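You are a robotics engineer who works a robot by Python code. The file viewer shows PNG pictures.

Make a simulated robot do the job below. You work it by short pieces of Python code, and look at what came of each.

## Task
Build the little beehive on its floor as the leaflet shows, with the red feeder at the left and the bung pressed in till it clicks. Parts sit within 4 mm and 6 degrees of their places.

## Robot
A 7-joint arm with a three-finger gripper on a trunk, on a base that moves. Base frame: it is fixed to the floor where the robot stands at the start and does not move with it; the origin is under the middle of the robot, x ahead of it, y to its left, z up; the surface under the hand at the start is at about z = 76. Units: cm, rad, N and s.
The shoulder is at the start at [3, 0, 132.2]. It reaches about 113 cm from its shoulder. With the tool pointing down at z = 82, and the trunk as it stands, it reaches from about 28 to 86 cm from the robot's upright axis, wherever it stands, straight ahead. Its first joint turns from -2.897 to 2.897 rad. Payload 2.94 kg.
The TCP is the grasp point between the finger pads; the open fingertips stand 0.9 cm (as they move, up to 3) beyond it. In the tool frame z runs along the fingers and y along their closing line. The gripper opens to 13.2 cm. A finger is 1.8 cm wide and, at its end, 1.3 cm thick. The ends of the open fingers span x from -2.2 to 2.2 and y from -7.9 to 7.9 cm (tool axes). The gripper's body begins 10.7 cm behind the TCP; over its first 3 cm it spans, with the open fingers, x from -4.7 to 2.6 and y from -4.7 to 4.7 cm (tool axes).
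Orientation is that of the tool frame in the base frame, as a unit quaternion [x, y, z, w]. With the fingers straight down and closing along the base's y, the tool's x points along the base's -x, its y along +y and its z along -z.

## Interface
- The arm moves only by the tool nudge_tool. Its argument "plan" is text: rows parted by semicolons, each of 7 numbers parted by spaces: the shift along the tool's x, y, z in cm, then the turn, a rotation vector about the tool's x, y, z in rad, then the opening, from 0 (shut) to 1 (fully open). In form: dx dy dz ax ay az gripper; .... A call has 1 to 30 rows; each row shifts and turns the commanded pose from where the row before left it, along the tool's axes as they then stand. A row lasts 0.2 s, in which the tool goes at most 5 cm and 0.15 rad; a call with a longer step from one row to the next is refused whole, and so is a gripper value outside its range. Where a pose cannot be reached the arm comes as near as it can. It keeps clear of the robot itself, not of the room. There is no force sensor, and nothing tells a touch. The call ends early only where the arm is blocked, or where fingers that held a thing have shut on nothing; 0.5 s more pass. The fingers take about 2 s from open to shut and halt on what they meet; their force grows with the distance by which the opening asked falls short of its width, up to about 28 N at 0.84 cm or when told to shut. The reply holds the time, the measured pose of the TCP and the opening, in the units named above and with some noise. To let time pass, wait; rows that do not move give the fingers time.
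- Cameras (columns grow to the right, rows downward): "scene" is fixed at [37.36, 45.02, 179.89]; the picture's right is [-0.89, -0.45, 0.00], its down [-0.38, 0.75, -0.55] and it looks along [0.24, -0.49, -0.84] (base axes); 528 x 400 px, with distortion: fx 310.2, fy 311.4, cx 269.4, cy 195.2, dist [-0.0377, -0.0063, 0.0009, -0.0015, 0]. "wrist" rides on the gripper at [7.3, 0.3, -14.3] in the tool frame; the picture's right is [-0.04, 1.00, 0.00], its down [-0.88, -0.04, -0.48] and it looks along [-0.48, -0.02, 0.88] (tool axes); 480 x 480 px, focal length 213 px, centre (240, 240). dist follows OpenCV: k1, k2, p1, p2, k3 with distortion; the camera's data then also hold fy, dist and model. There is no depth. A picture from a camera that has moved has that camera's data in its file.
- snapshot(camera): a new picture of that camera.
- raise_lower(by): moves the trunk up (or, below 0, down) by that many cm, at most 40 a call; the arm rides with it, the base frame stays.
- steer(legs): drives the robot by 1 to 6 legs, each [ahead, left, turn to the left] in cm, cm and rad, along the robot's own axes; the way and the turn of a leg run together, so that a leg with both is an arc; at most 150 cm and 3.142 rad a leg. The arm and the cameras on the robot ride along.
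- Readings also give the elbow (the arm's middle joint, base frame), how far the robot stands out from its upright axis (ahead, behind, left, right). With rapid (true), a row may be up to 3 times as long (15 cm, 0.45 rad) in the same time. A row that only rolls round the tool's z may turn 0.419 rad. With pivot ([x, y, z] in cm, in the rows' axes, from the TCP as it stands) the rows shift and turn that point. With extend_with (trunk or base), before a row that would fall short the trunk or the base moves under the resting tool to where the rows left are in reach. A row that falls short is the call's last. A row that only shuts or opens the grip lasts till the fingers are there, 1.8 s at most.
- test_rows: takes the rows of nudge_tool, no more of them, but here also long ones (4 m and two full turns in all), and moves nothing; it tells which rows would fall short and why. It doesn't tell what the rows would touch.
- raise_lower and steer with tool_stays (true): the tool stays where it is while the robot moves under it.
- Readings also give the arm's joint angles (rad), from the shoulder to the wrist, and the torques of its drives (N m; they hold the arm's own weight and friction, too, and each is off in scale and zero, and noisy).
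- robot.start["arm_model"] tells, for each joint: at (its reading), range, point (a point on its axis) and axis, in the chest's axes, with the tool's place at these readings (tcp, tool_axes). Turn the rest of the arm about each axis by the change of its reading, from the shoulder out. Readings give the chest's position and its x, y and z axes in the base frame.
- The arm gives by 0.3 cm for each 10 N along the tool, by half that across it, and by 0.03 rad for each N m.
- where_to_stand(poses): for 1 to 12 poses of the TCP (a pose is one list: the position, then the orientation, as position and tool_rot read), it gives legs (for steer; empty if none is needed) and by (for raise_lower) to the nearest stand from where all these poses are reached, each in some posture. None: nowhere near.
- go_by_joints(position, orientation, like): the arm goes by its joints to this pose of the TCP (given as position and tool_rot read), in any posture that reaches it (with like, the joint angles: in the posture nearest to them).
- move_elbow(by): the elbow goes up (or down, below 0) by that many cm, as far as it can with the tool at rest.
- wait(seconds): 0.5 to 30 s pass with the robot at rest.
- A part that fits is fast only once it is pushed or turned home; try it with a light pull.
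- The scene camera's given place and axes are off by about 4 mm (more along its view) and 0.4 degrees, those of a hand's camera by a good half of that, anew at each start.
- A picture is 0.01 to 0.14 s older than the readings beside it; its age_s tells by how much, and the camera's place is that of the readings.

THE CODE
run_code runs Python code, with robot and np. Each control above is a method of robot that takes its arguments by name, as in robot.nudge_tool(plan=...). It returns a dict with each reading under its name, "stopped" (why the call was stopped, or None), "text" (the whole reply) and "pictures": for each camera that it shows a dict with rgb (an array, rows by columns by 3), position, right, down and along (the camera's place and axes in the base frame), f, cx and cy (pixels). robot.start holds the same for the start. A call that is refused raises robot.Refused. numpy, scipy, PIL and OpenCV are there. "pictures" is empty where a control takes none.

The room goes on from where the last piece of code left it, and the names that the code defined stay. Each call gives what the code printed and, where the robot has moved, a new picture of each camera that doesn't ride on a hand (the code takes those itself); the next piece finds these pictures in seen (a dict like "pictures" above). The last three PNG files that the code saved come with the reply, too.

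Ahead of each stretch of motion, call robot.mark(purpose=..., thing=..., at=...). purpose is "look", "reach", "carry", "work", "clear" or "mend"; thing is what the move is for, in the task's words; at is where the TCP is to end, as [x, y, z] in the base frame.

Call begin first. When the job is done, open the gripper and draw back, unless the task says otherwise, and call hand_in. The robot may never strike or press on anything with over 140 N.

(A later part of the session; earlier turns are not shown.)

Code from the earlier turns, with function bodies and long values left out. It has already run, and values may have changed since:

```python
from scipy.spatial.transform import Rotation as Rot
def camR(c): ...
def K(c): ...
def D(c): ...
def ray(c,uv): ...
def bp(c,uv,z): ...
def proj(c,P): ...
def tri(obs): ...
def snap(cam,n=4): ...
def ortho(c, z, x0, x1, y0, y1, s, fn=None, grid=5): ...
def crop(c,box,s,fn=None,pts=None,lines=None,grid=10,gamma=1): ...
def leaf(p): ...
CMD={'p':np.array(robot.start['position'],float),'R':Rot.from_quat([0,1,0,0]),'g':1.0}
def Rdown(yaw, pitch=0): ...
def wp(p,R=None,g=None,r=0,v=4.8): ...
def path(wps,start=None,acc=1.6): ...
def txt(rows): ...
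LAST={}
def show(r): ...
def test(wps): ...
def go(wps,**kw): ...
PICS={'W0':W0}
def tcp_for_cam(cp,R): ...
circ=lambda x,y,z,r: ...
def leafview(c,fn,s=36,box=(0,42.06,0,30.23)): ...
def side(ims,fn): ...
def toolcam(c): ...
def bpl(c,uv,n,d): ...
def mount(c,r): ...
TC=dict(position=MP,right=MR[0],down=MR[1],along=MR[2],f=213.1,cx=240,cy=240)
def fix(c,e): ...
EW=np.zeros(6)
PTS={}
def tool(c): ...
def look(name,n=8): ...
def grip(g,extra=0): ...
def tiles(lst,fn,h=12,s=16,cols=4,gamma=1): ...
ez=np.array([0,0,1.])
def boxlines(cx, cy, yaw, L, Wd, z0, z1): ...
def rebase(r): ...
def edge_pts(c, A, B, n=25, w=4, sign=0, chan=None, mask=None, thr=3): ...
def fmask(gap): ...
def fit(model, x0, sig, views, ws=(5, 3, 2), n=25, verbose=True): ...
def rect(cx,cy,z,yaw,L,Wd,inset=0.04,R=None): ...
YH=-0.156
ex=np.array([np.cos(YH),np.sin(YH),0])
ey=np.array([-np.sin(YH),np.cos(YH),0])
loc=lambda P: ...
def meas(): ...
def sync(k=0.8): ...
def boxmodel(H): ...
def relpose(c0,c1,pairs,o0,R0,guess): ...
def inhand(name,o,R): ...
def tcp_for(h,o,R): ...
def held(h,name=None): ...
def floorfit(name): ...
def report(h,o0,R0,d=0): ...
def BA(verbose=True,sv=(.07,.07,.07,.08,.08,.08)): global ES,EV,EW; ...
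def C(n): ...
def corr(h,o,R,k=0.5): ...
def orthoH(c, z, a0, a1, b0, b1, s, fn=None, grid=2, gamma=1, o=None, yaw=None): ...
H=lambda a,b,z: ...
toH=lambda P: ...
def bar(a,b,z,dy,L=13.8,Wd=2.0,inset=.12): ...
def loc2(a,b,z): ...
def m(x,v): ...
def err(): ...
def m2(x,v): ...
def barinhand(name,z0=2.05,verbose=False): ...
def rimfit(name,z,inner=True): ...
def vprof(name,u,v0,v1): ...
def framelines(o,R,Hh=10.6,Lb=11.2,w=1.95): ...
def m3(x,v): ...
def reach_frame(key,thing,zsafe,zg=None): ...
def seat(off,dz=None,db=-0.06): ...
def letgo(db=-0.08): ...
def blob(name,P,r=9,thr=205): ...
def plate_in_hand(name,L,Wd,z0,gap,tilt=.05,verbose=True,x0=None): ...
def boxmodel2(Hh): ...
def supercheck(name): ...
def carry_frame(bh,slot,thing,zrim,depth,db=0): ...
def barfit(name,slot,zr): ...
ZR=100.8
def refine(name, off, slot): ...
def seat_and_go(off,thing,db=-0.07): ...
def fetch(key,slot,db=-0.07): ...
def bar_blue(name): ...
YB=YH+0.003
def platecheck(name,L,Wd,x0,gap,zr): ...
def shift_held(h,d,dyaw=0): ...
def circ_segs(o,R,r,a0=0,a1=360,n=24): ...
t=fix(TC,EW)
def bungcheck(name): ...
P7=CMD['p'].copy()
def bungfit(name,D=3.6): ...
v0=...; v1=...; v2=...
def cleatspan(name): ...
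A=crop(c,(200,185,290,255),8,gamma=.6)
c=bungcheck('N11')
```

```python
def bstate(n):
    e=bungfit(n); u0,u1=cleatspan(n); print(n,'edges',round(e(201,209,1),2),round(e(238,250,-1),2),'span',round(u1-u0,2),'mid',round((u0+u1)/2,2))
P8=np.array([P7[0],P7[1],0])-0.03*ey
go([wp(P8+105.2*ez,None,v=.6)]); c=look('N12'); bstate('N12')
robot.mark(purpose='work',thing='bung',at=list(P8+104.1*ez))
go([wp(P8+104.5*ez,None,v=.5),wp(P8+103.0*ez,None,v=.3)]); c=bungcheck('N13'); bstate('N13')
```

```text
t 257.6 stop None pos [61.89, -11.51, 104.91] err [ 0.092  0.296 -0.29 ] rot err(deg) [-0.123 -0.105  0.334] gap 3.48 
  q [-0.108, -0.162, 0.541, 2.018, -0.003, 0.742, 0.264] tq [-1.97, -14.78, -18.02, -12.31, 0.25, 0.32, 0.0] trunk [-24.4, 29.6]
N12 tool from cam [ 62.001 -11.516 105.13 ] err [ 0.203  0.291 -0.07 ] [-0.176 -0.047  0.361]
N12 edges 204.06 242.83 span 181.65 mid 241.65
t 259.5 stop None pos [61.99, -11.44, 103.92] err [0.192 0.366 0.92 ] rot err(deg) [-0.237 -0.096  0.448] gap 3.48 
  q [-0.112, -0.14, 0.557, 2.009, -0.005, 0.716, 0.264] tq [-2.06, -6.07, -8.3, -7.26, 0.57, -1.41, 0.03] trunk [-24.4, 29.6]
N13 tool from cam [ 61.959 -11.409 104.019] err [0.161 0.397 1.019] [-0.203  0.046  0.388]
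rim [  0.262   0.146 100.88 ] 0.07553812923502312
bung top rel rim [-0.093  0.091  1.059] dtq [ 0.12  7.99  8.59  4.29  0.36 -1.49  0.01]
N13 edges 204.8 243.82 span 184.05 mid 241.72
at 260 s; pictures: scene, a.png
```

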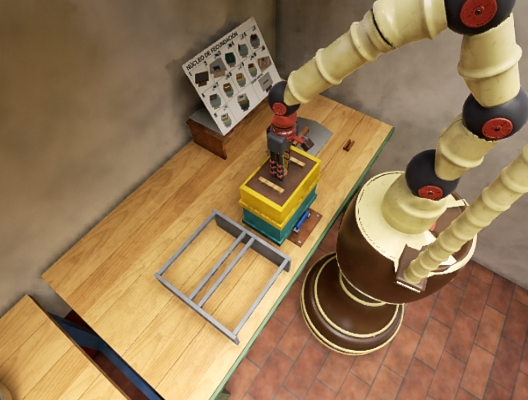

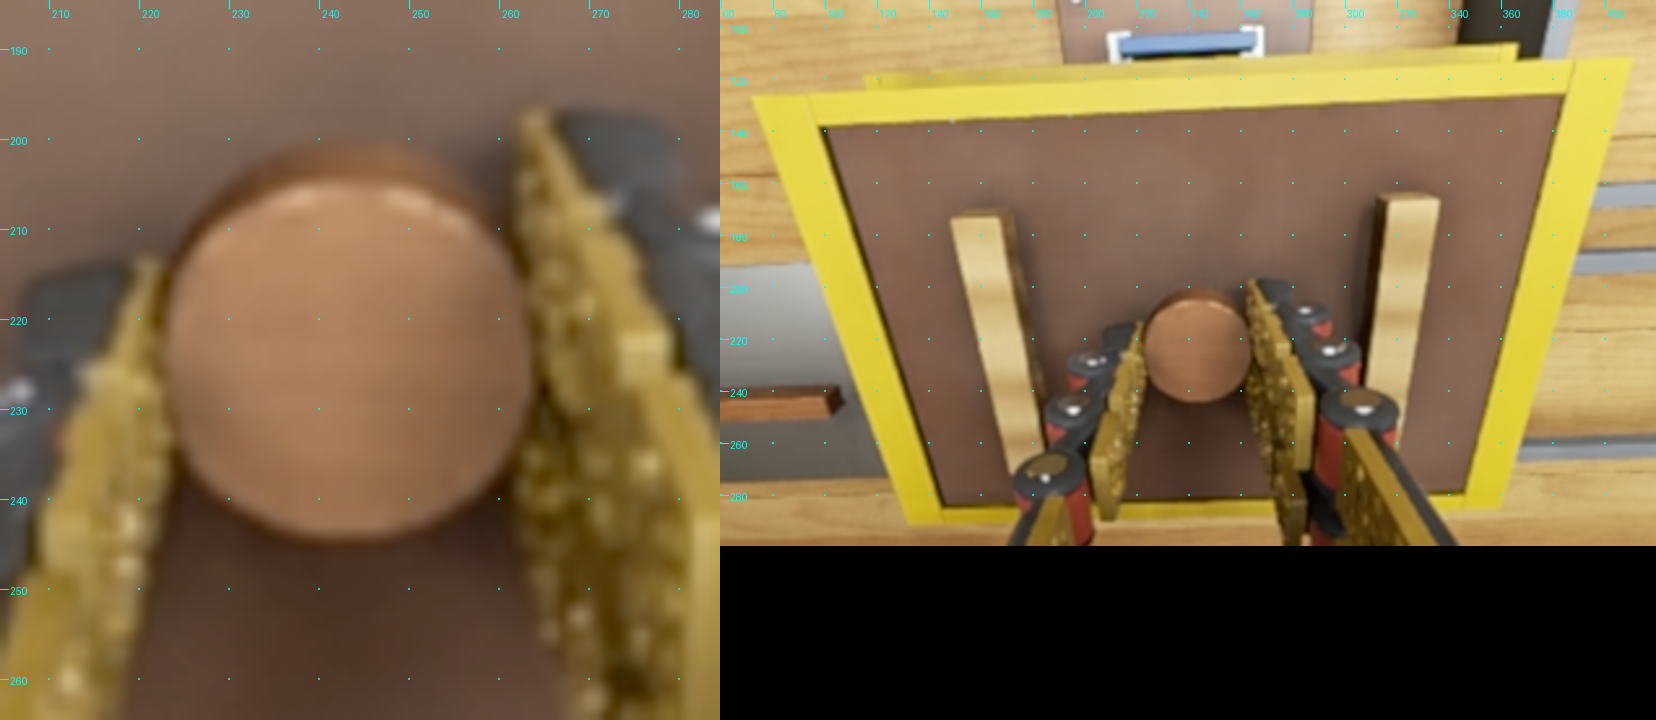

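```python
go([wp(P8+104.1*ez,None,v=.4),wp(P8+104.5*ez,None,v=.2)]); c=look('N14'); bstate('N14')
for n in('N11','N12','N13','N14'):
    x=fit(lambda x,v:rect(*x[:4],24.0,15.62),[*H(.2,.1,0)[:2],ZR,YB],[1,1,1,.1],[(C(n),fmask(3.5))],ws=(3,1.5),verbose=False); u0,u1=cleatspan(n)
    print(n,'rim below TCP',round(tool(PICS[n])[0][2]-x[2],3),'span',round(u1-u0,2))
side([crop(C(n),(70,105,420,300),2.4,gamma=.8,grid=20) for n in('N11','N12')],'a.png'); side([crop(C(n),(70,105,420,300),2.4,gamma=.8,grid=20) for n in('N13','N14')],'b.png')
```

```text
t 260.9 stop None pos [61.87, -11.7, 104.25] err [ 0.072  0.106 -0.25 ] rot err(deg) [-0.123 -0.105  0.448] gap 3.48 
  q [-0.106, -0.157, 0.552, 2.021, -0.003, 0.719, 0.262] tq [-2.35, -15.45, -17.18, -10.69, 0.39, 0.67, 0.11] trunk [-24.4, 29.6]
N14 tool from cam [ 61.934 -11.584 104.272] err [ 0.137  0.223 -0.228] [-0.142 -0.226  0.31 ]
N14 edges 205.23 244.76 span 185.42 mid 241.92
N11 rim below TCP 3.386 span 181.27
N12 rim below TCP 4.266 span 181.65
N13 rim below TCP 3.139 span 184.05
N14 rim below TCP 3.454 span 185.42
at 261 s; pictures: scene, a.png, b.png
```

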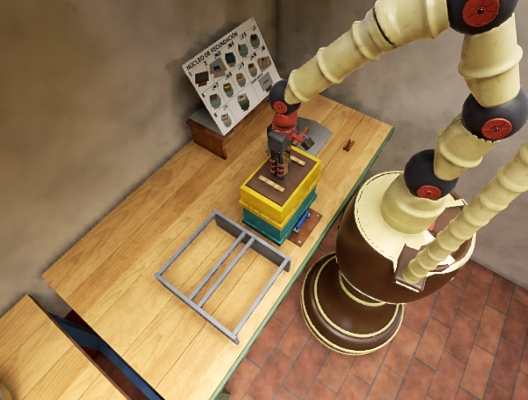

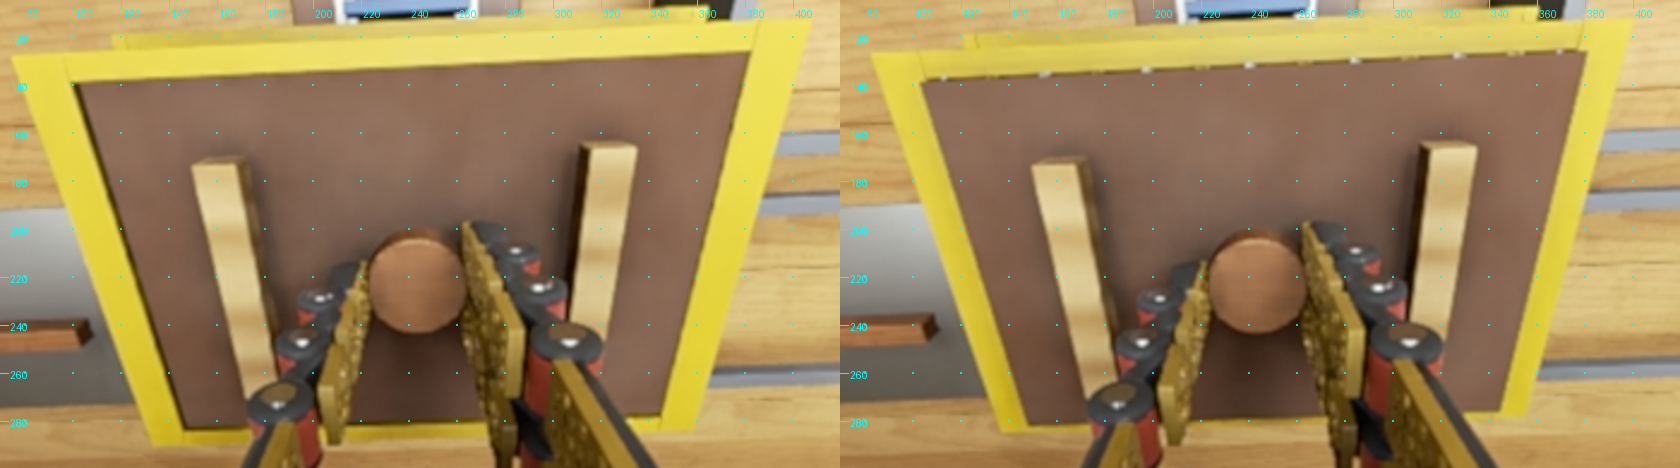

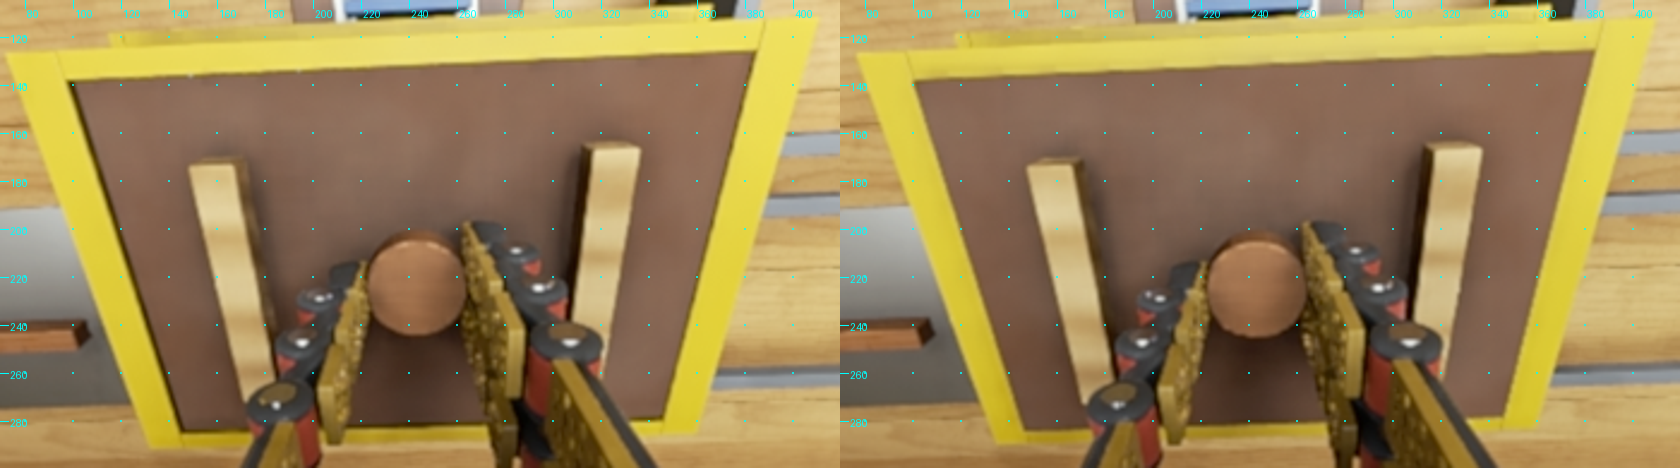

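```python
go([wp(P8+104.0*ez,None,v=.2)]); c=look('N15'); bstate('N15')
robot.mark(purpose='clear',thing='bung',at=list(P8+109*ez))
grip(0.36); c=look('N16'); bstate('N16')
for n in('N8','N10','N15','N16'):
    x=fit(lambda x,v:rect(*x[:4],24.0,15.62),[*H(.2,.1,0)[:2],ZR,YB],[1,1,1,.1],[(C(n),fmask(4.5))],ws=(3,1.5),verbose=False); u0,u1=cleatspan(n)
    print(n,'rim below TCP',round(tool(PICS[n])[0][2]-x[2],3),'span',round(u1-u0,2),toH(x[:3]),np.degrees(x[3]-YH))
crop(c,(60,90,420,310),4.2,'a.png',gamma=.8)
print({k:PTS[k] for k in('R1','R2','R3','R4','H1')})
side([crop(C('E4'),(50,295,330,380),3.5,gamma=.6),crop(C('G4'),(340,295,470,385),5,gamma=.6)],'b.png')
```

```text
t 261.9 stop None pos [61.79, -11.61, 103.75] err [-0.008  0.196 -0.25 ] rot err(deg) [-0.237 -0.096  0.448] gap 3.48 
  q [-0.11, -0.152, 0.559, 2.021, -0.005, 0.71, 0.264] tq [-2.24, -14.01, -16.33, -9.8, 0.66, 1.16, -0.05] trunk [-24.4, 29.6]
N15 tool from cam [ 61.803 -11.518 103.863] err [ 0.005  0.288 -0.137] [-0.159 -0.148  0.228]
N15 edges 205.26 244.76 span 185.94 mid 241.72
t 262.9 stop None pos [61.63, -11.64, 103.81] err [-0.168  0.166 -0.19 ] rot err(deg) [-0.229  0.018  0.448] gap 4.76 
  q [-0.108, -0.15, 0.557, 2.019, -0.003, 0.712, 0.262] tq [-1.36, -14.21, -17.16, -11.6, 0.37, 0.13, -0.04] trunk [-24.4, 29.6]
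N16 tool from cam [ 61.796 -11.501 103.762] err [-0.002  0.305 -0.238] [-0.175  0.096  0.394]
N16 edges 206.17 245.56 span 185.82 mid 242.33
N8 rim below TCP 2.977 span 185.99 [  0.206   0.117 100.77 ] 0.06195089945976195
N10 rim below TCP 3.006 span 185.85 [  0.239   0.071 100.904] 0.18363837420299955
N15 rim below TCP 3.024 span 185.94 [  0.147   0.106 100.838] -0.00837433837753766
N16 rim below TCP 2.997 span 185.82 [  0.203   0.134 100.765] 0.09293957420014
{'R1': array([ 57.346, -57.69 ,  79.046]), 'R2': array([ 75.836, -60.219,  79.562]), 'R3': array([ 60.695, -31.236,  79.929]), 'R4': array([ 79.607, -34.011,  79.442]), 'H1': array([ 68.182, -51.768,  84.024])}
at 263 s; pictures: scene, a.png, b.png
```

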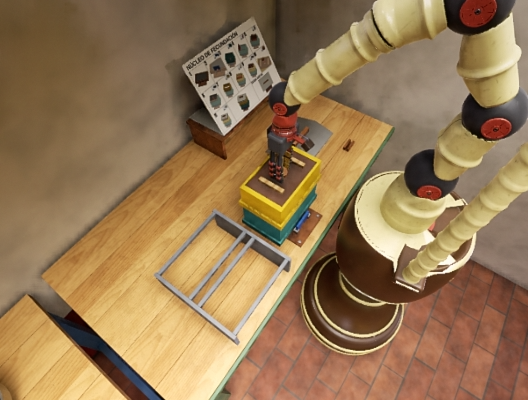

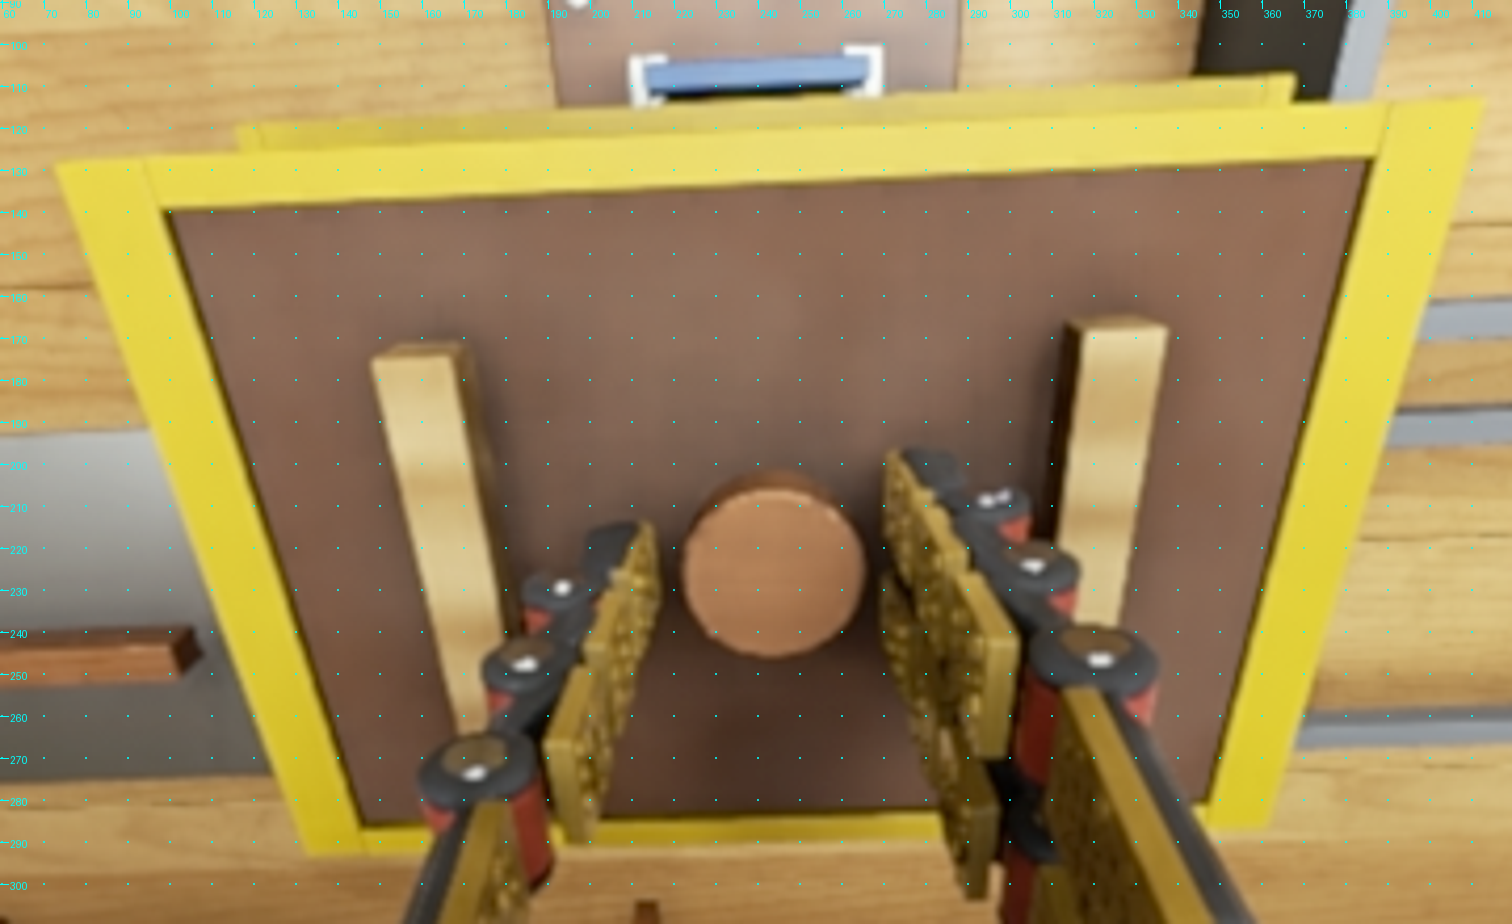

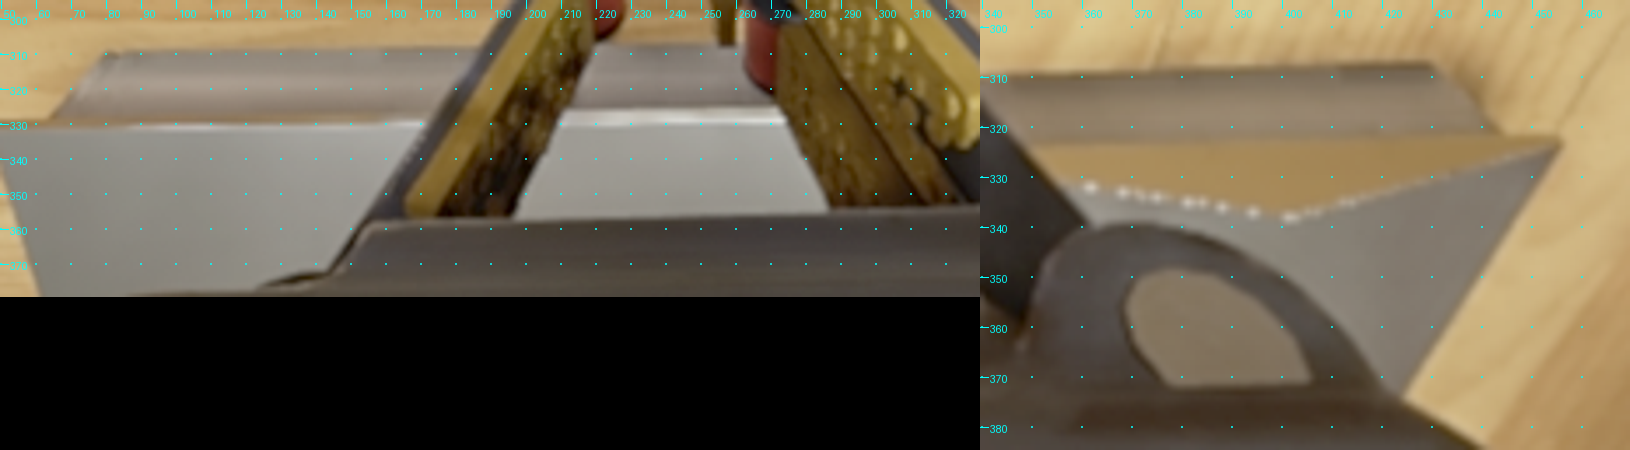

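```python
def rel(n):
    c=C(n); a=c['rgb'].astype(float)
    x=fit(lambda x,v:rect(*x[:4],24.0,15.62),[*H(.2,.1,0)[:2],ZR,YB],[1,1,1,.1],[(c,fmask(4.5))],ws=(3,1.5),verbose=False)
    def ev(u,v0,v1):
        g=np.diff(a[v0:v1,u-4:u+5,1].mean(1)); i=np.argmax(g[1:-1])+1; w=np.clip(g[i-1:i+2],0,None); return v0+i+.5+(w[2]-w[0])/w.sum()
    u0,u1=cleatspan(n); zs=np.linspace(101,103.5,251); z=zs[np.argmin([abs(np.linalg.norm(bp(c,(u0,182),k)-bp(c,(u1,182),k))-13.84) for k in zs])]
    ce=(bp(c,(158,ev(158,169,179)),z)+bp(c,(326,ev(326,162,172)),z))/2
    e=bungfit(n); b=(bp(c,(243,e(201,209,1)),z-.1)+bp(c,(243,e(238,250,-1)),z-.1))/2
    print(n,'cleat above rim',round(z-x[2],2),'bung - cleat ends (a)',round((b-ce)@ex,3))
for n in('N7','N8','N10','N11','N12','N13','N14','N15','N16'): rel(n)
```

```text
N7 cleat above rim 1.14 bung - cleat ends (a) 4.49
N8 cleat above rim 1.13 bung - cleat ends (a) 4.491
N10 cleat above rim 1.15 bung - cleat ends (a) 4.498
N11 cleat above rim 1.13 bung - cleat ends (a) 4.488
N12 cleat above rim 2.03 bung - cleat ends (a) 4.482
N13 cleat above rim 1.13 bung - cleat ends (a) 4.491
N14 cleat above rim 1.55 bung - cleat ends (a) 4.525
N15 cleat above rim 1.17 bung - cleat ends (a) 4.5
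N16 cleat above rim 1.14 bung - cleat ends (a) 4.48
at 263 s; pictures: none, as the robot has not moved
```

```python
CMD['R']=Rot.from_rotvec(np.radians([-0.08,0,0.22]))*CMD['R']; CMD['p']=CMD['p']+[0,0.24,-0.13]
Rr=Rdown(-0.139+np.pi/2); p=CMD['p'].copy()
robot.mark(purpose='reach',thing='roof',at=[68.37,-45.75,85.2])
W=[wp(p+ez*1.5,None,None,v=2),wp([p[0],p[1],110],None,None,r=3),wp([68.37,-45.75,108],Rdown(1.1),0.3,r=7),wp([68.37,-45.75,91],Rr,0.3)]
test(W); go(W); c=look('D1')
xr=fit(lambda x,v:[rect(*x[:6])[i] for i in(1,3)],[68.37,-45.75,79.5,-0.139,26.5,18.8],[1,.001,.001,.1,.001,1],[(c,fmask(4))],ws=(5,2))
crop(c,(0,0,480,400),3,'w.png',grid=20,gamma=1,lines=boxlines(*xr[[0,1,3,4,5,2,2]]))
```

```text
16 rows: every row is in reach
t 267.3 stop None pos [68.51, -45.92, 91.03] err [ 0.14 -0.17  0.03] rot err(deg) [ 0.162 -0.011  0.012] gap 4.08 
  q [0.578, 0.333, 0.588, 1.609, 0.005, 0.607, -2.012] tq [-2.04, -26.79, -20.3, -10.09, 0.32, 0.28, 0.01] trunk [-24.4, 29.6]
D1 tool from cam [ 68.303 -45.89   91.071] err [-0.067 -0.14   0.071] [ 0.117  0.175 -0.096]
fit [ 68.257 -45.75   79.5    -0.15   26.5    19.025] [(0, 0, 20, 0.0), (0, 1, 17, -0.0)]
at 267 s; pictures: scene, w.png
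```

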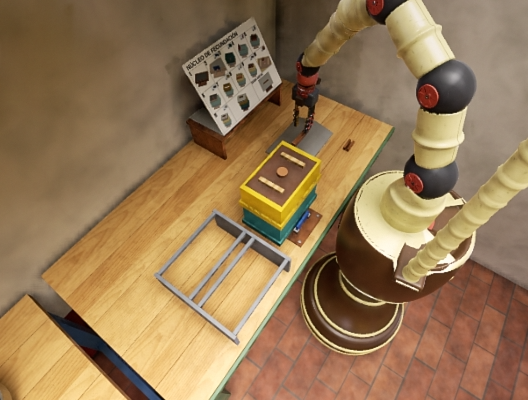

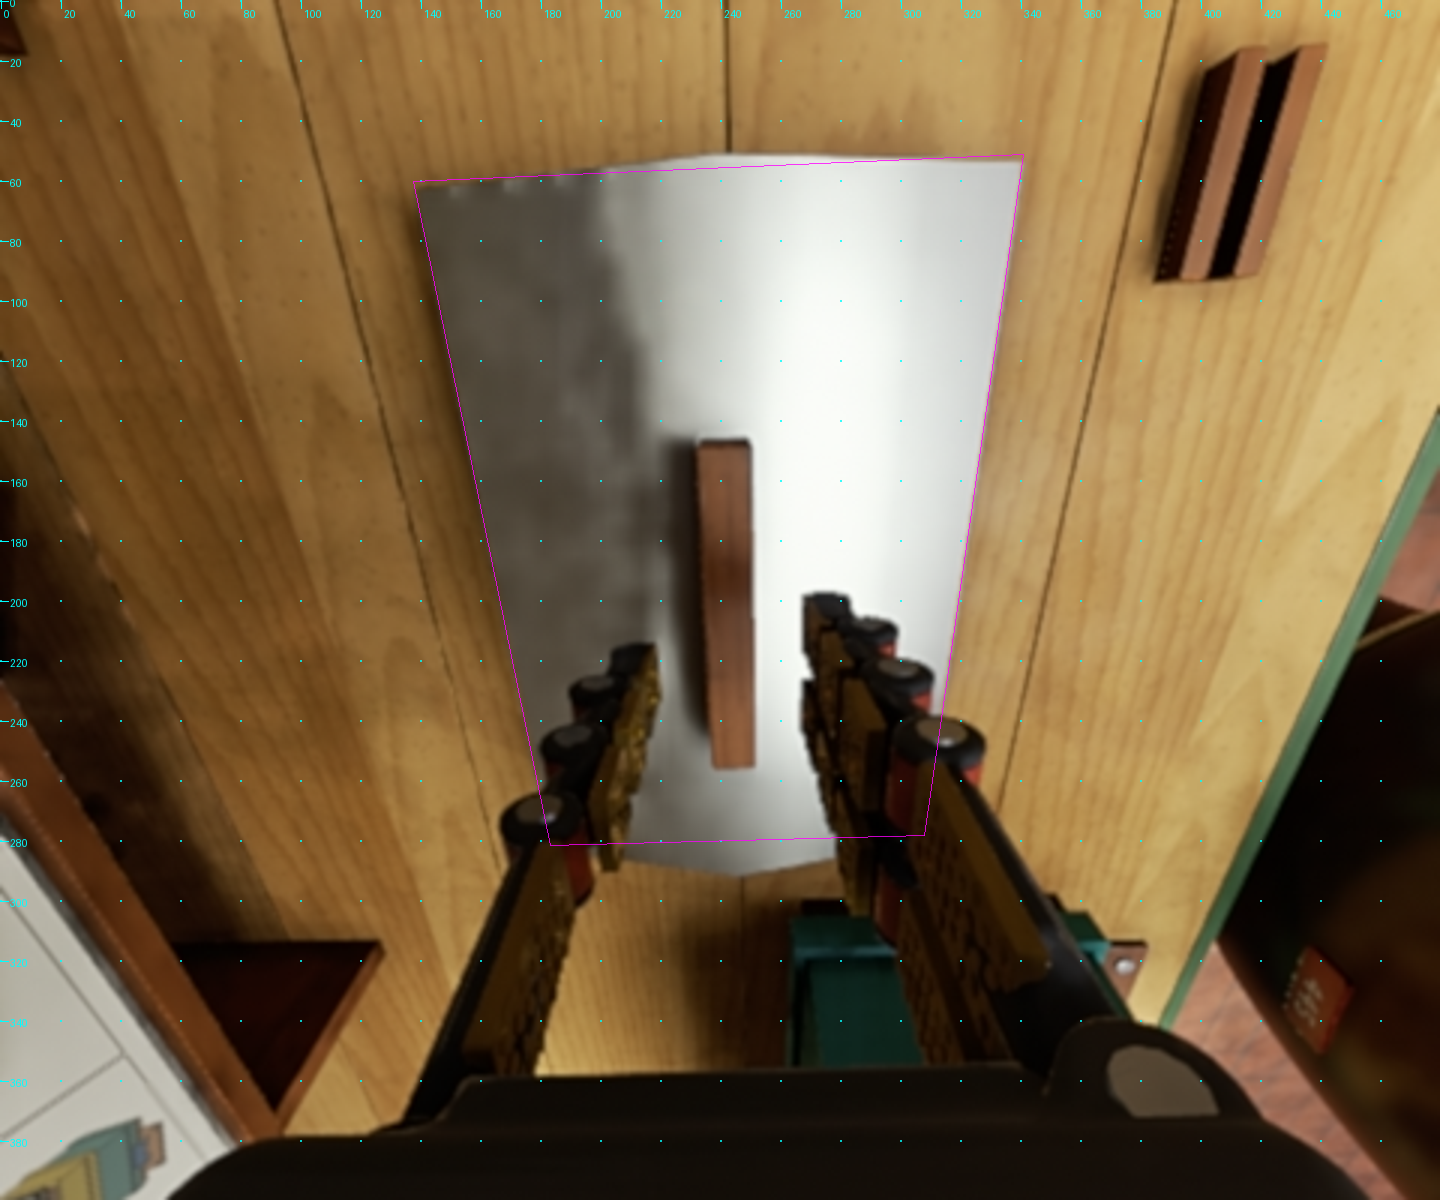

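```python
print(CMD)
print(xr)
c=look('D2')
PICS['S_r0']=snap('scene')
from PIL import Image
Image.fromarray(PICS['D2']['rgb']).resize((960,960),Image.LANCZOS).save('d2.png')
Image.fromarray(PICS['S_r0']['rgb']).resize((1056,800),Image.LANCZOS).save('s.png')
```

```text
{'p': array([ 68.37, -45.75,  91.  ]), 'R': Rotation.from_matrix(array([[-0.139, -0.99 ,  0.   ],
                            [-0.99 ,  0.139,  0.   ],
                            [-0.   ,  0.   , -1.   ]])), 'g': np.float64(0.3)}
[ 68.257 -45.75   79.5    -0.15   26.5    19.025]
D2 tool from cam [ 68.303 -45.89   91.071] err [-0.067 -0.14   0.071] [ 0.117  0.175 -0.096]
at 267 s; pictures: d2.png, s.png
```

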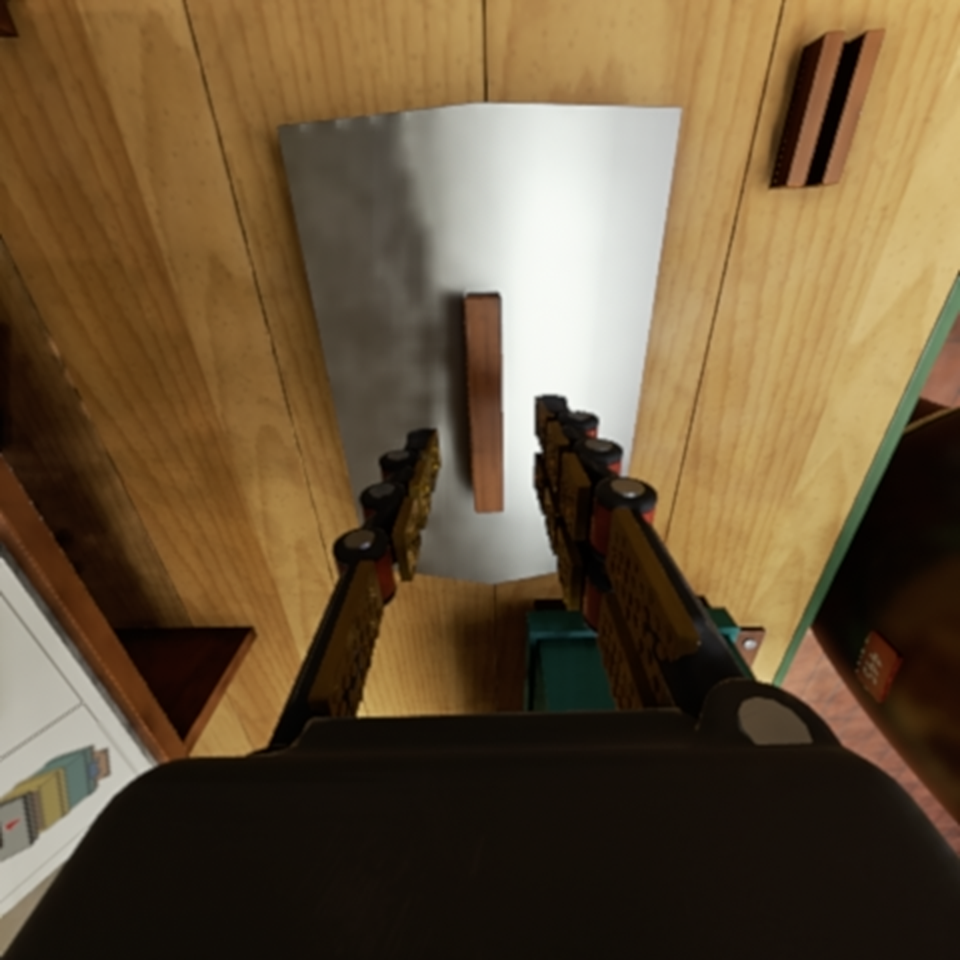

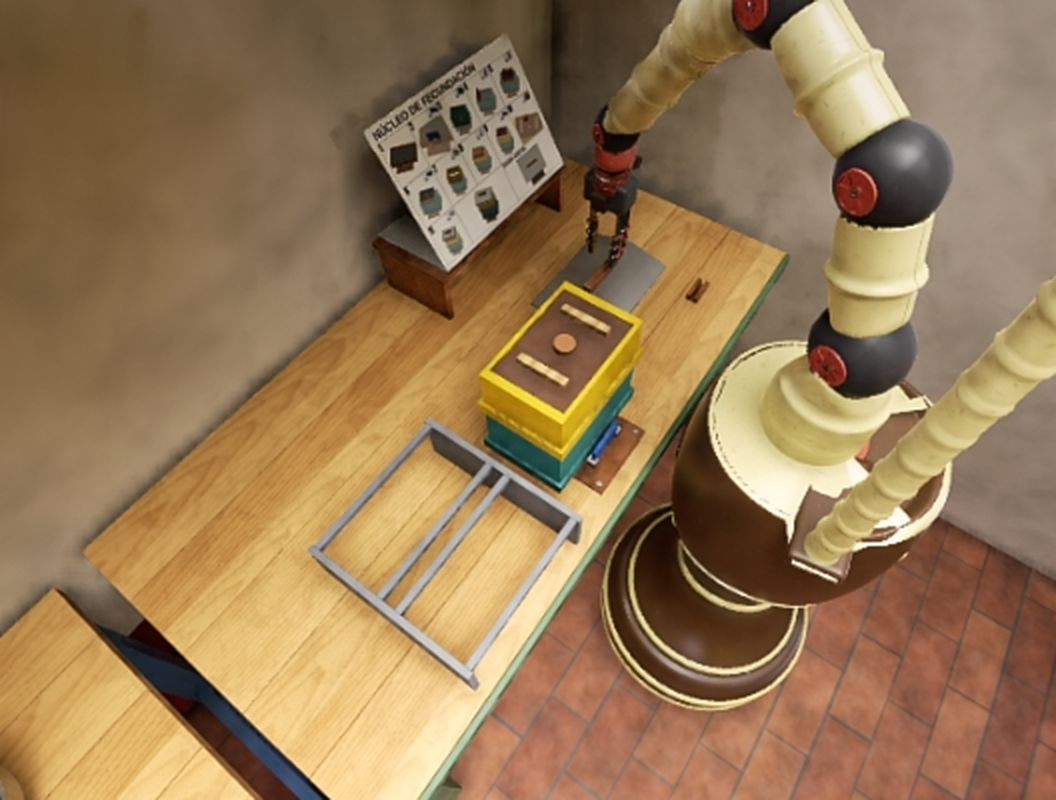

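```python
c=C('D2')
for z in (83.8,84.0,84.2):
    a=bp(c,(241.3,146.8),z); b=bp(c,(244,255.5),z)
    print(z,a,b,(a+b)/2,np.linalg.norm(a-b),np.arctan2(*(b-a)[1::-1])-np.pi/2)
Rr=Rdown(-0.146+np.pi/2)
robot.mark(purpose='reach',thing='roof',at=[68.33,-45.72,85.2])
go([wp([68.33,-45.72,85.2],Rr,0.3,v=2.5)])
c=look('D3')
crop(c,(60,0,420,360),2.8,'d3.png',grid=20)
print(LAST['joint_torques'] if 'joint_torques' in LAST else LAST.keys())
```

```text
83.8 [ 67.392 -51.443  83.8  ] [ 69.219 -39.685  83.8  ] [ 68.305 -45.564  83.8  ] 11.899248836688002 -0.1541790519569528
84.0 [ 67.39  -51.459  84.   ] [ 69.2   -39.811  84.   ] [ 68.295 -45.635  84.   ] 11.788191288448079 -0.1541790519569528
84.2 [ 67.389 -51.476  84.2  ] [ 69.182 -39.938  84.2  ] [ 68.285 -45.707  84.2  ] 11.677133740208156 -0.1541790519569528
t 268.6 stop None pos [68.45, -45.69, 85.1] err [ 0.12  0.03 -0.1 ] rot err(deg) [ 0.26   0.225 -0.072] gap 4.08 
  q [0.576, 0.422, 0.632, 1.573, 0.007, 0.517, -2.004] tq [-1.9, -27.08, -20.26, -9.51, 0.3, 0.34, 0.0] trunk [-24.4, 29.6]
D3 tool from cam [ 68.259 -45.627  85.101] err [-0.071  0.093 -0.099] [ 0.287  0.257 -0.144]
dict_keys(['stopped', 'text', 'time', 'position', 'tool_rot', 'finger_gap', 'joint angles', 'joint torques', 'elbow', "joints allow a turn about the tool's z of", 'trunk travel left (down, up)', 'robot x, y, heading', 'stands out', 'chest position', 'chest axes', 'pictures'])
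at 269 s; pictures: scene, d3.png
```

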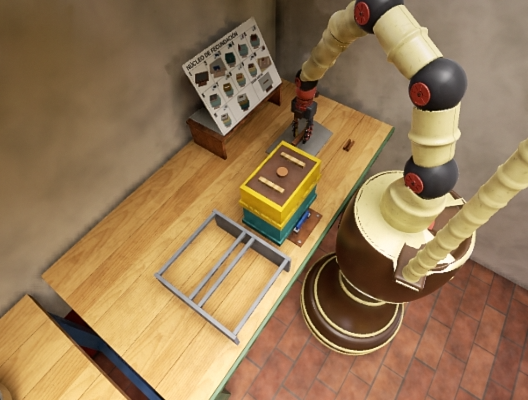

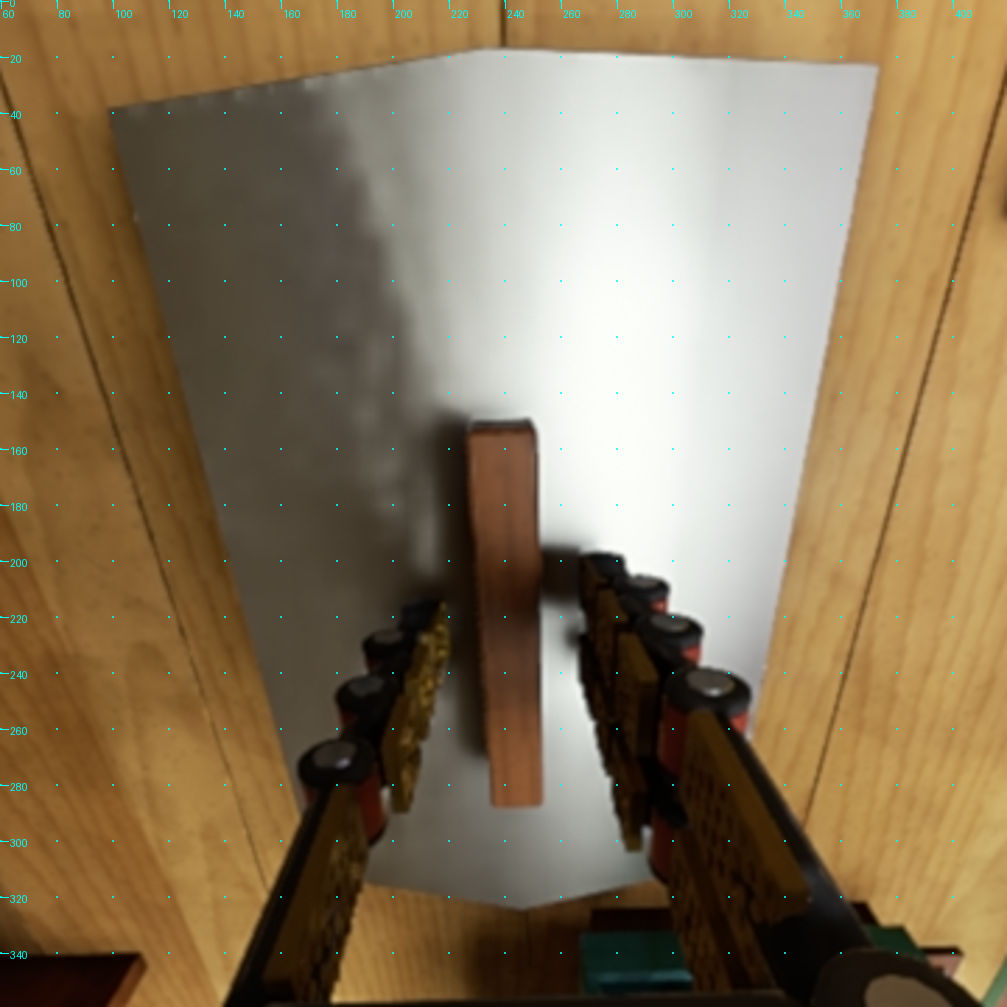

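```python
def roofsegs(o,R,L,W,hr,hh=None,Lh=None,Wh=None):
    # o: centre at eave height ; y along ridge
    P=lambda x,y,z:o+R.apply([x,y,z])
    def S(a,b,i0=.06,i1=.06): return (a+(b-a)*i0,b+(a-b)*i1)
    s=[]
    for sx in (-1,1):
        s.append(S(P(sx*W/2,-L/2,0),P(sx*W/2,L/2,0),.03,.03))
        for sy in (-1,1):
            s.append(S(P(sx*W/2,sy*L/2,0),P(0,sy*L/2,hr)))
    if hh is not None:
        for sx in (-1,1):
            s.append(S(P(sx*Wh/2,-Lh/2,hh),P(sx*Wh/2,Lh/2,hh)))
        s.append(S(P(-Wh/2,Lh/2,hh),P(Wh/2,Lh/2,hh),.2,.2))
    return s
def mroof(x,vi):
    return roofsegs(np.array(x[:3]),Rot.from_euler('z',x[3]),x[4],x[5],x[6],x[7],x[8],x[9])
m=fmask(4.08)
x0=[68.28,-45.75,79.5,-0.15,26.5,19.0,2.3,4.4,12,1.6]
xq=fit(mroof,x0,[1,1,1,.05,1,1,1,1,.5,.3],[(C('D2'),m),(C('D3'),m)],ws=(8,5,3,2))
side([crop(C(n),(60,0,420,360),1.8,lines=[np.array(s) for s in mroof(xq,0)],grid=0) for n in ('D2','D3')],'a.png')
print([k for k in PICS])
```

```text
fit [ 68.385 -45.188  78.96   -0.151  27.464  19.484   2.154   4.919  11.157   1.71 ] [(0, 0, 16, 0.1), (0, 1, 25, -0.6), (0, 2, 9, -0.6), (0, 3, 19, 0.6), (0, 4, 25, 0.4), (0, 5, 11, 0.8), (0, 6, 25, 0.2), (0, 7, 25, 0.1), (0, 8, 25, 0.0), (1, 0, 15, -0.1), (1, 1, 25, 0.2), (1, 2, 9, 0.7), (1, 3, 18, -0.5), (1, 4, 25, -0.3), (1, 5, 11, -0.5), (1, 6, 25, -0.2), (1, 7, 25, -0.2), (1, 8, 25, 0.0)]
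['W0', 'L1', 'G1', 'S', 'T', 'G2', 'G3', 'G4', 'G5', 'G6', 'G7', 'G8', 'B1', 'B2', 'B3', 'B4', 'B5', 'B6', 'B7', 'B8', 'B9', 'K1', 'S4', 'K2', 'K3', 'K4', 'S5', 'K5', 'K6', 'K7', 'P1', 'Q1', 'R1', 'U1', 'P2', 'Q2', 'R2', 'U2', 'P3', 'Q3', 'R3', 'U3', 'P4', 'Q4', 'R4', 'U4', 'P5', 'Q5', 'R5', 'U5', 'E1', 'S6', 'E2', 'E3', 'E4', 'E5', 'E6', 'E7', 'E8', 'Y1', 'Y2', 'Y4', 'Y5', 'Y6', 'Y7', 'S7', 'P6', 'Q6', 'R6', 'U6', 'P7', 'Q7', 'R7', 'U7', 'P8', 'Q8', 'R8', 'U8', 'P9', 'Q9', 'R9', 'U9', 'P10', 'Q10', 'R10', 'U10', 'P11', 'Q11', 'R11', 'U11', 'C1', 'C2', 'C3', 'C4', 'C5', 'C6', 'C7', 'C8', 'N1', 'N2', 'N3', 'N4', 'N5', 'N6', 'N7', 'N8', 'N9', 'N10', 'N11', 'N12', 'N13', 'N14', 'N15', 'N16', 'D1', 'D2', 'S_r0', 'D3']
at 269 s; pictures: a.png
```

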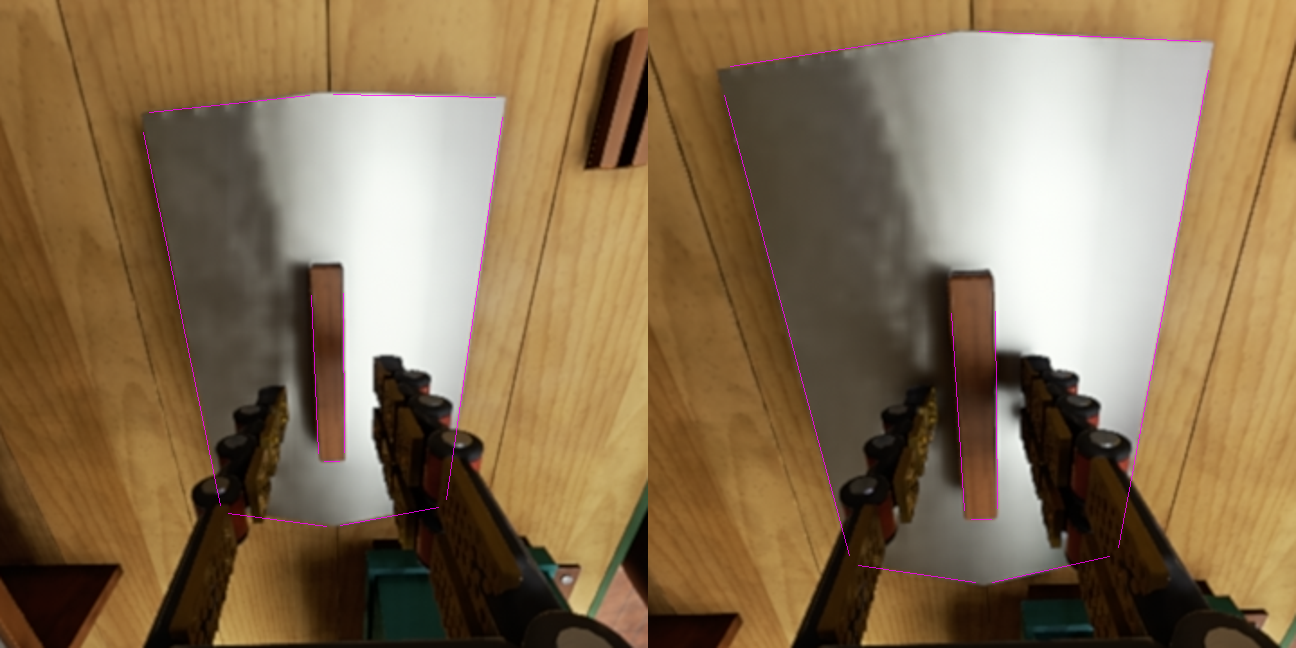

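```python
o=np.array([68.3,-45.6,80])
names=[]
for n in PICS:
    try:
        c=C(n)
    except Exception as e:
        continue
    if PICS[n]['rgb'].shape[0]!=480: continue
    u=proj(c,o).ravel()
    d=o-np.array(c['position'])
    if d@np.array(c['along'])>0 and 10<u[0]<470 and 10<u[1]<370:
        names.append(n); print(n,np.round(c['position'],1),np.round(u),round(np.linalg.norm(d),1))
```

```text
W0 [ 26.4 -40.6 124.3] [229. 298.] 61.2
G1 [ 50.  -48.2 107.3] [417.  59.] 33.0
Traceback (most recent call last):
  File "code112", line 8, in <module>
    if PICS[n]['rgb'].shape[0]!=480: continue
       ~~~~~~~^^^^^^^
KeyError: 'rgb'
at 269 s; pictures: none, as the robot has not moved
```

```python
names=[]
for n in PICS:
    try:
        c=C(n)
        if PICS[n]['rgb'].shape[0]!=480: continue
    except Exception as e:
        continue
    u=proj(c,o).ravel()
    d=o-np.array(c['position'])
    if d@np.array(c['along'])>0 and 10<u[0]<470 and 10<u[1]<370:
        names.append(n); print(n,np.round(c['position'],1),np.round(u),round(np.linalg.norm(d),1))
```

```text
W0 [ 26.4 -40.6 124.3] [229. 298.] 61.2
G1 [ 50.  -48.2 107.3] [417.  59.] 33.0
G8 [ 49.5  -9.2 114.1] [266. 324.] 53.3
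B1 [ 63.6 -65.3 110.6] [398. 132.] 36.7
B4 [ 63.7 -64.8 102.1] [449. 137.] 29.7
K4 [ 55.8  -1.4 120.2] [ 50. 237.] 61.0
Q1 [ 55.5  -5.1 109.7] [ 21. 264.] 51.8
Q2 [ 54.5  -8.5 109.6] [ 42. 264.] 49.4
R2 [ 54.7  -8.5 107.5] [ 30. 271.] 48.1
U2 [ 54.6  -8.6 107.5] [ 32. 272.] 48.1
Q3 [ 54.2 -12.1 109.8] [ 63. 263.] 47.0
R3 [ 54.  -12.  107.4] [ 52. 272.] 45.7
U3 [ 54.  -12.1 107.5] [ 54. 272.] 45.6
Q4 [ 53.7 -15.6 109.6] [ 83. 262.] 44.6
R4 [ 54.  -15.3 107.5] [ 70. 269.] 43.3
U4 [ 53.9 -15.6 107.6] [ 73. 268.] 43.3
Q5 [ 53.4 -19.  109.7] [102. 260.] 42.6
R5 [ 53.3 -18.7 109. ] [ 99. 263.] 42.3
U5 [ 53.3 -18.7 109. ] [ 99. 263.] 42.3
E1 [ 42.6 -35.3 100.2] [201. 339.] 34.3
E2 [ 42.7 -35.6  97.3] [199. 359.] 32.5
E5 [ 54.8 -10.1 110.4] [ 52. 258.] 48.7
E6 [ 54.7 -10.2 109.2] [ 48. 261.] 47.9
E7 [ 54.7 -10.3 109.2] [ 48. 265.] 47.8
E8 [ 54.4 -10.2 109. ] [ 49. 265.] 47.8
Q6 [ 55.9  -1.7 118.3] [ 44. 241.] 59.6
R6 [ 56.1  -1.7 118.1] [ 43. 240.] 59.4
U6 [ 56.1  -1.7 118.2] [ 43. 240.] 59.5
Q7 [ 55.2  -5.2 118.5] [ 61. 239.] 57.3
R7 [ 55.3  -5.2 116.5] [ 52. 244.] 55.9
U7 [ 55.3  -5.4 116.5] [ 53. 244.] 55.8
Q8 [ 54.8  -8.6 118.5] [ 77. 238.] 55.1
R8 [ 54.8  -8.7 116.5] [ 70. 243.] 53.6
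U8 [ 54.8  -8.7 116.4] [ 70. 243.] 53.6
Q9 [ 54.5 -12.1 118.4] [ 94. 237.] 52.8
R9 [ 54.5 -12.  116.8] [ 87. 243.] 51.7
U9 [ 54.2 -12.2 116.5] [ 87. 242.] 51.4
Q10 [ 54.1 -15.5 118.5] [108. 236.] 51.0
R10 [ 54.3 -15.7 116.5] [104. 241.] 49.2
U10 [ 54.2 -15.8 116.3] [104. 241.] 49.1
Q11 [ 53.2 -19.  118.4] [126. 237.] 49.1
R11 [ 53.3 -19.  118. ] [126. 237.] 48.8
U11 [ 53.3 -19.  118.1] [125. 237.] 48.8
C5 [ 55.3  -4.2 119.2] [ 57. 237.] 58.5
C6 [ 55.5  -4.3 118.7] [ 54. 237.] 58.1
C7 [ 55.6  -4.3 118. ] [ 52. 240.] 57.6
C8 [ 55.5  -4.3 118. ] [ 53. 240.] 57.5
N4 [ 53.6 -10.3 118.8] [ 86. 227.] 54.5
N5 [ 53.4 -10.3 117.6] [ 83. 231.] 53.7
N6 [ 53.6 -10.3 117.5] [ 79. 232.] 53.6
N7 [ 54.6 -10.3 117.9] [ 82. 239.] 53.6
N8 [ 54.6 -10.3 117.9] [ 81. 239.] 53.6
N9 [ 54.4 -10.2 118.3] [ 83. 238.] 54.0
N10 [ 54.5 -10.2 118.1] [ 82. 238.] 53.8
N11 [ 54.6 -10.2 118.4] [ 84. 238.] 54.0
N12 [ 54.7 -10.3 119.3] [ 86. 235.] 54.6
N13 [ 54.7 -10.2 118.2] [ 83. 238.] 53.8
N14 [ 54.6 -10.4 118.4] [ 84. 237.] 53.9
N15 [ 54.5 -10.3 118. ] [ 83. 239.] 53.7
N16 [ 54.5 -10.3 117.9] [ 83. 239.] 53.6
D1 [ 67.2 -53.2 105.2] [242. 197.] 26.4
D2 [ 67.2 -53.2 105.2] [242. 197.] 26.4
D3 [ 67.1 -53.   99.2] [242. 213.] 20.6
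at 269 s; pictures: none, as the robot has not moved
```

```python
def autocrop(n,x,size=520,lines=True):
    c=C(n); P=np.array([p for s in mroof(x,0) for p in s]); u=proj(c,P)
    lo=np.maximum(u.min(0)-15,0).astype(int); hi=np.minimum(u.max(0)+25,480).astype(int)
    s=size/max(hi-lo)
    return crop(c,(lo[0],lo[1],hi[0],hi[1]),s,lines=[np.array(k[:2]) for k in mroof(x,0)] if lines else None,grid=0)
side([autocrop(n,xq) for n in ('W0','G1','B1')],'a.png')
side([autocrop(n,xq) for n in ('B4','E1','Q5')],'b.png')
side([autocrop(n,xq) for n in ('Q11','Q4','Q10')],'c.png')
```

```text
at 269 s; pictures: a.png, b.png, c.png
```

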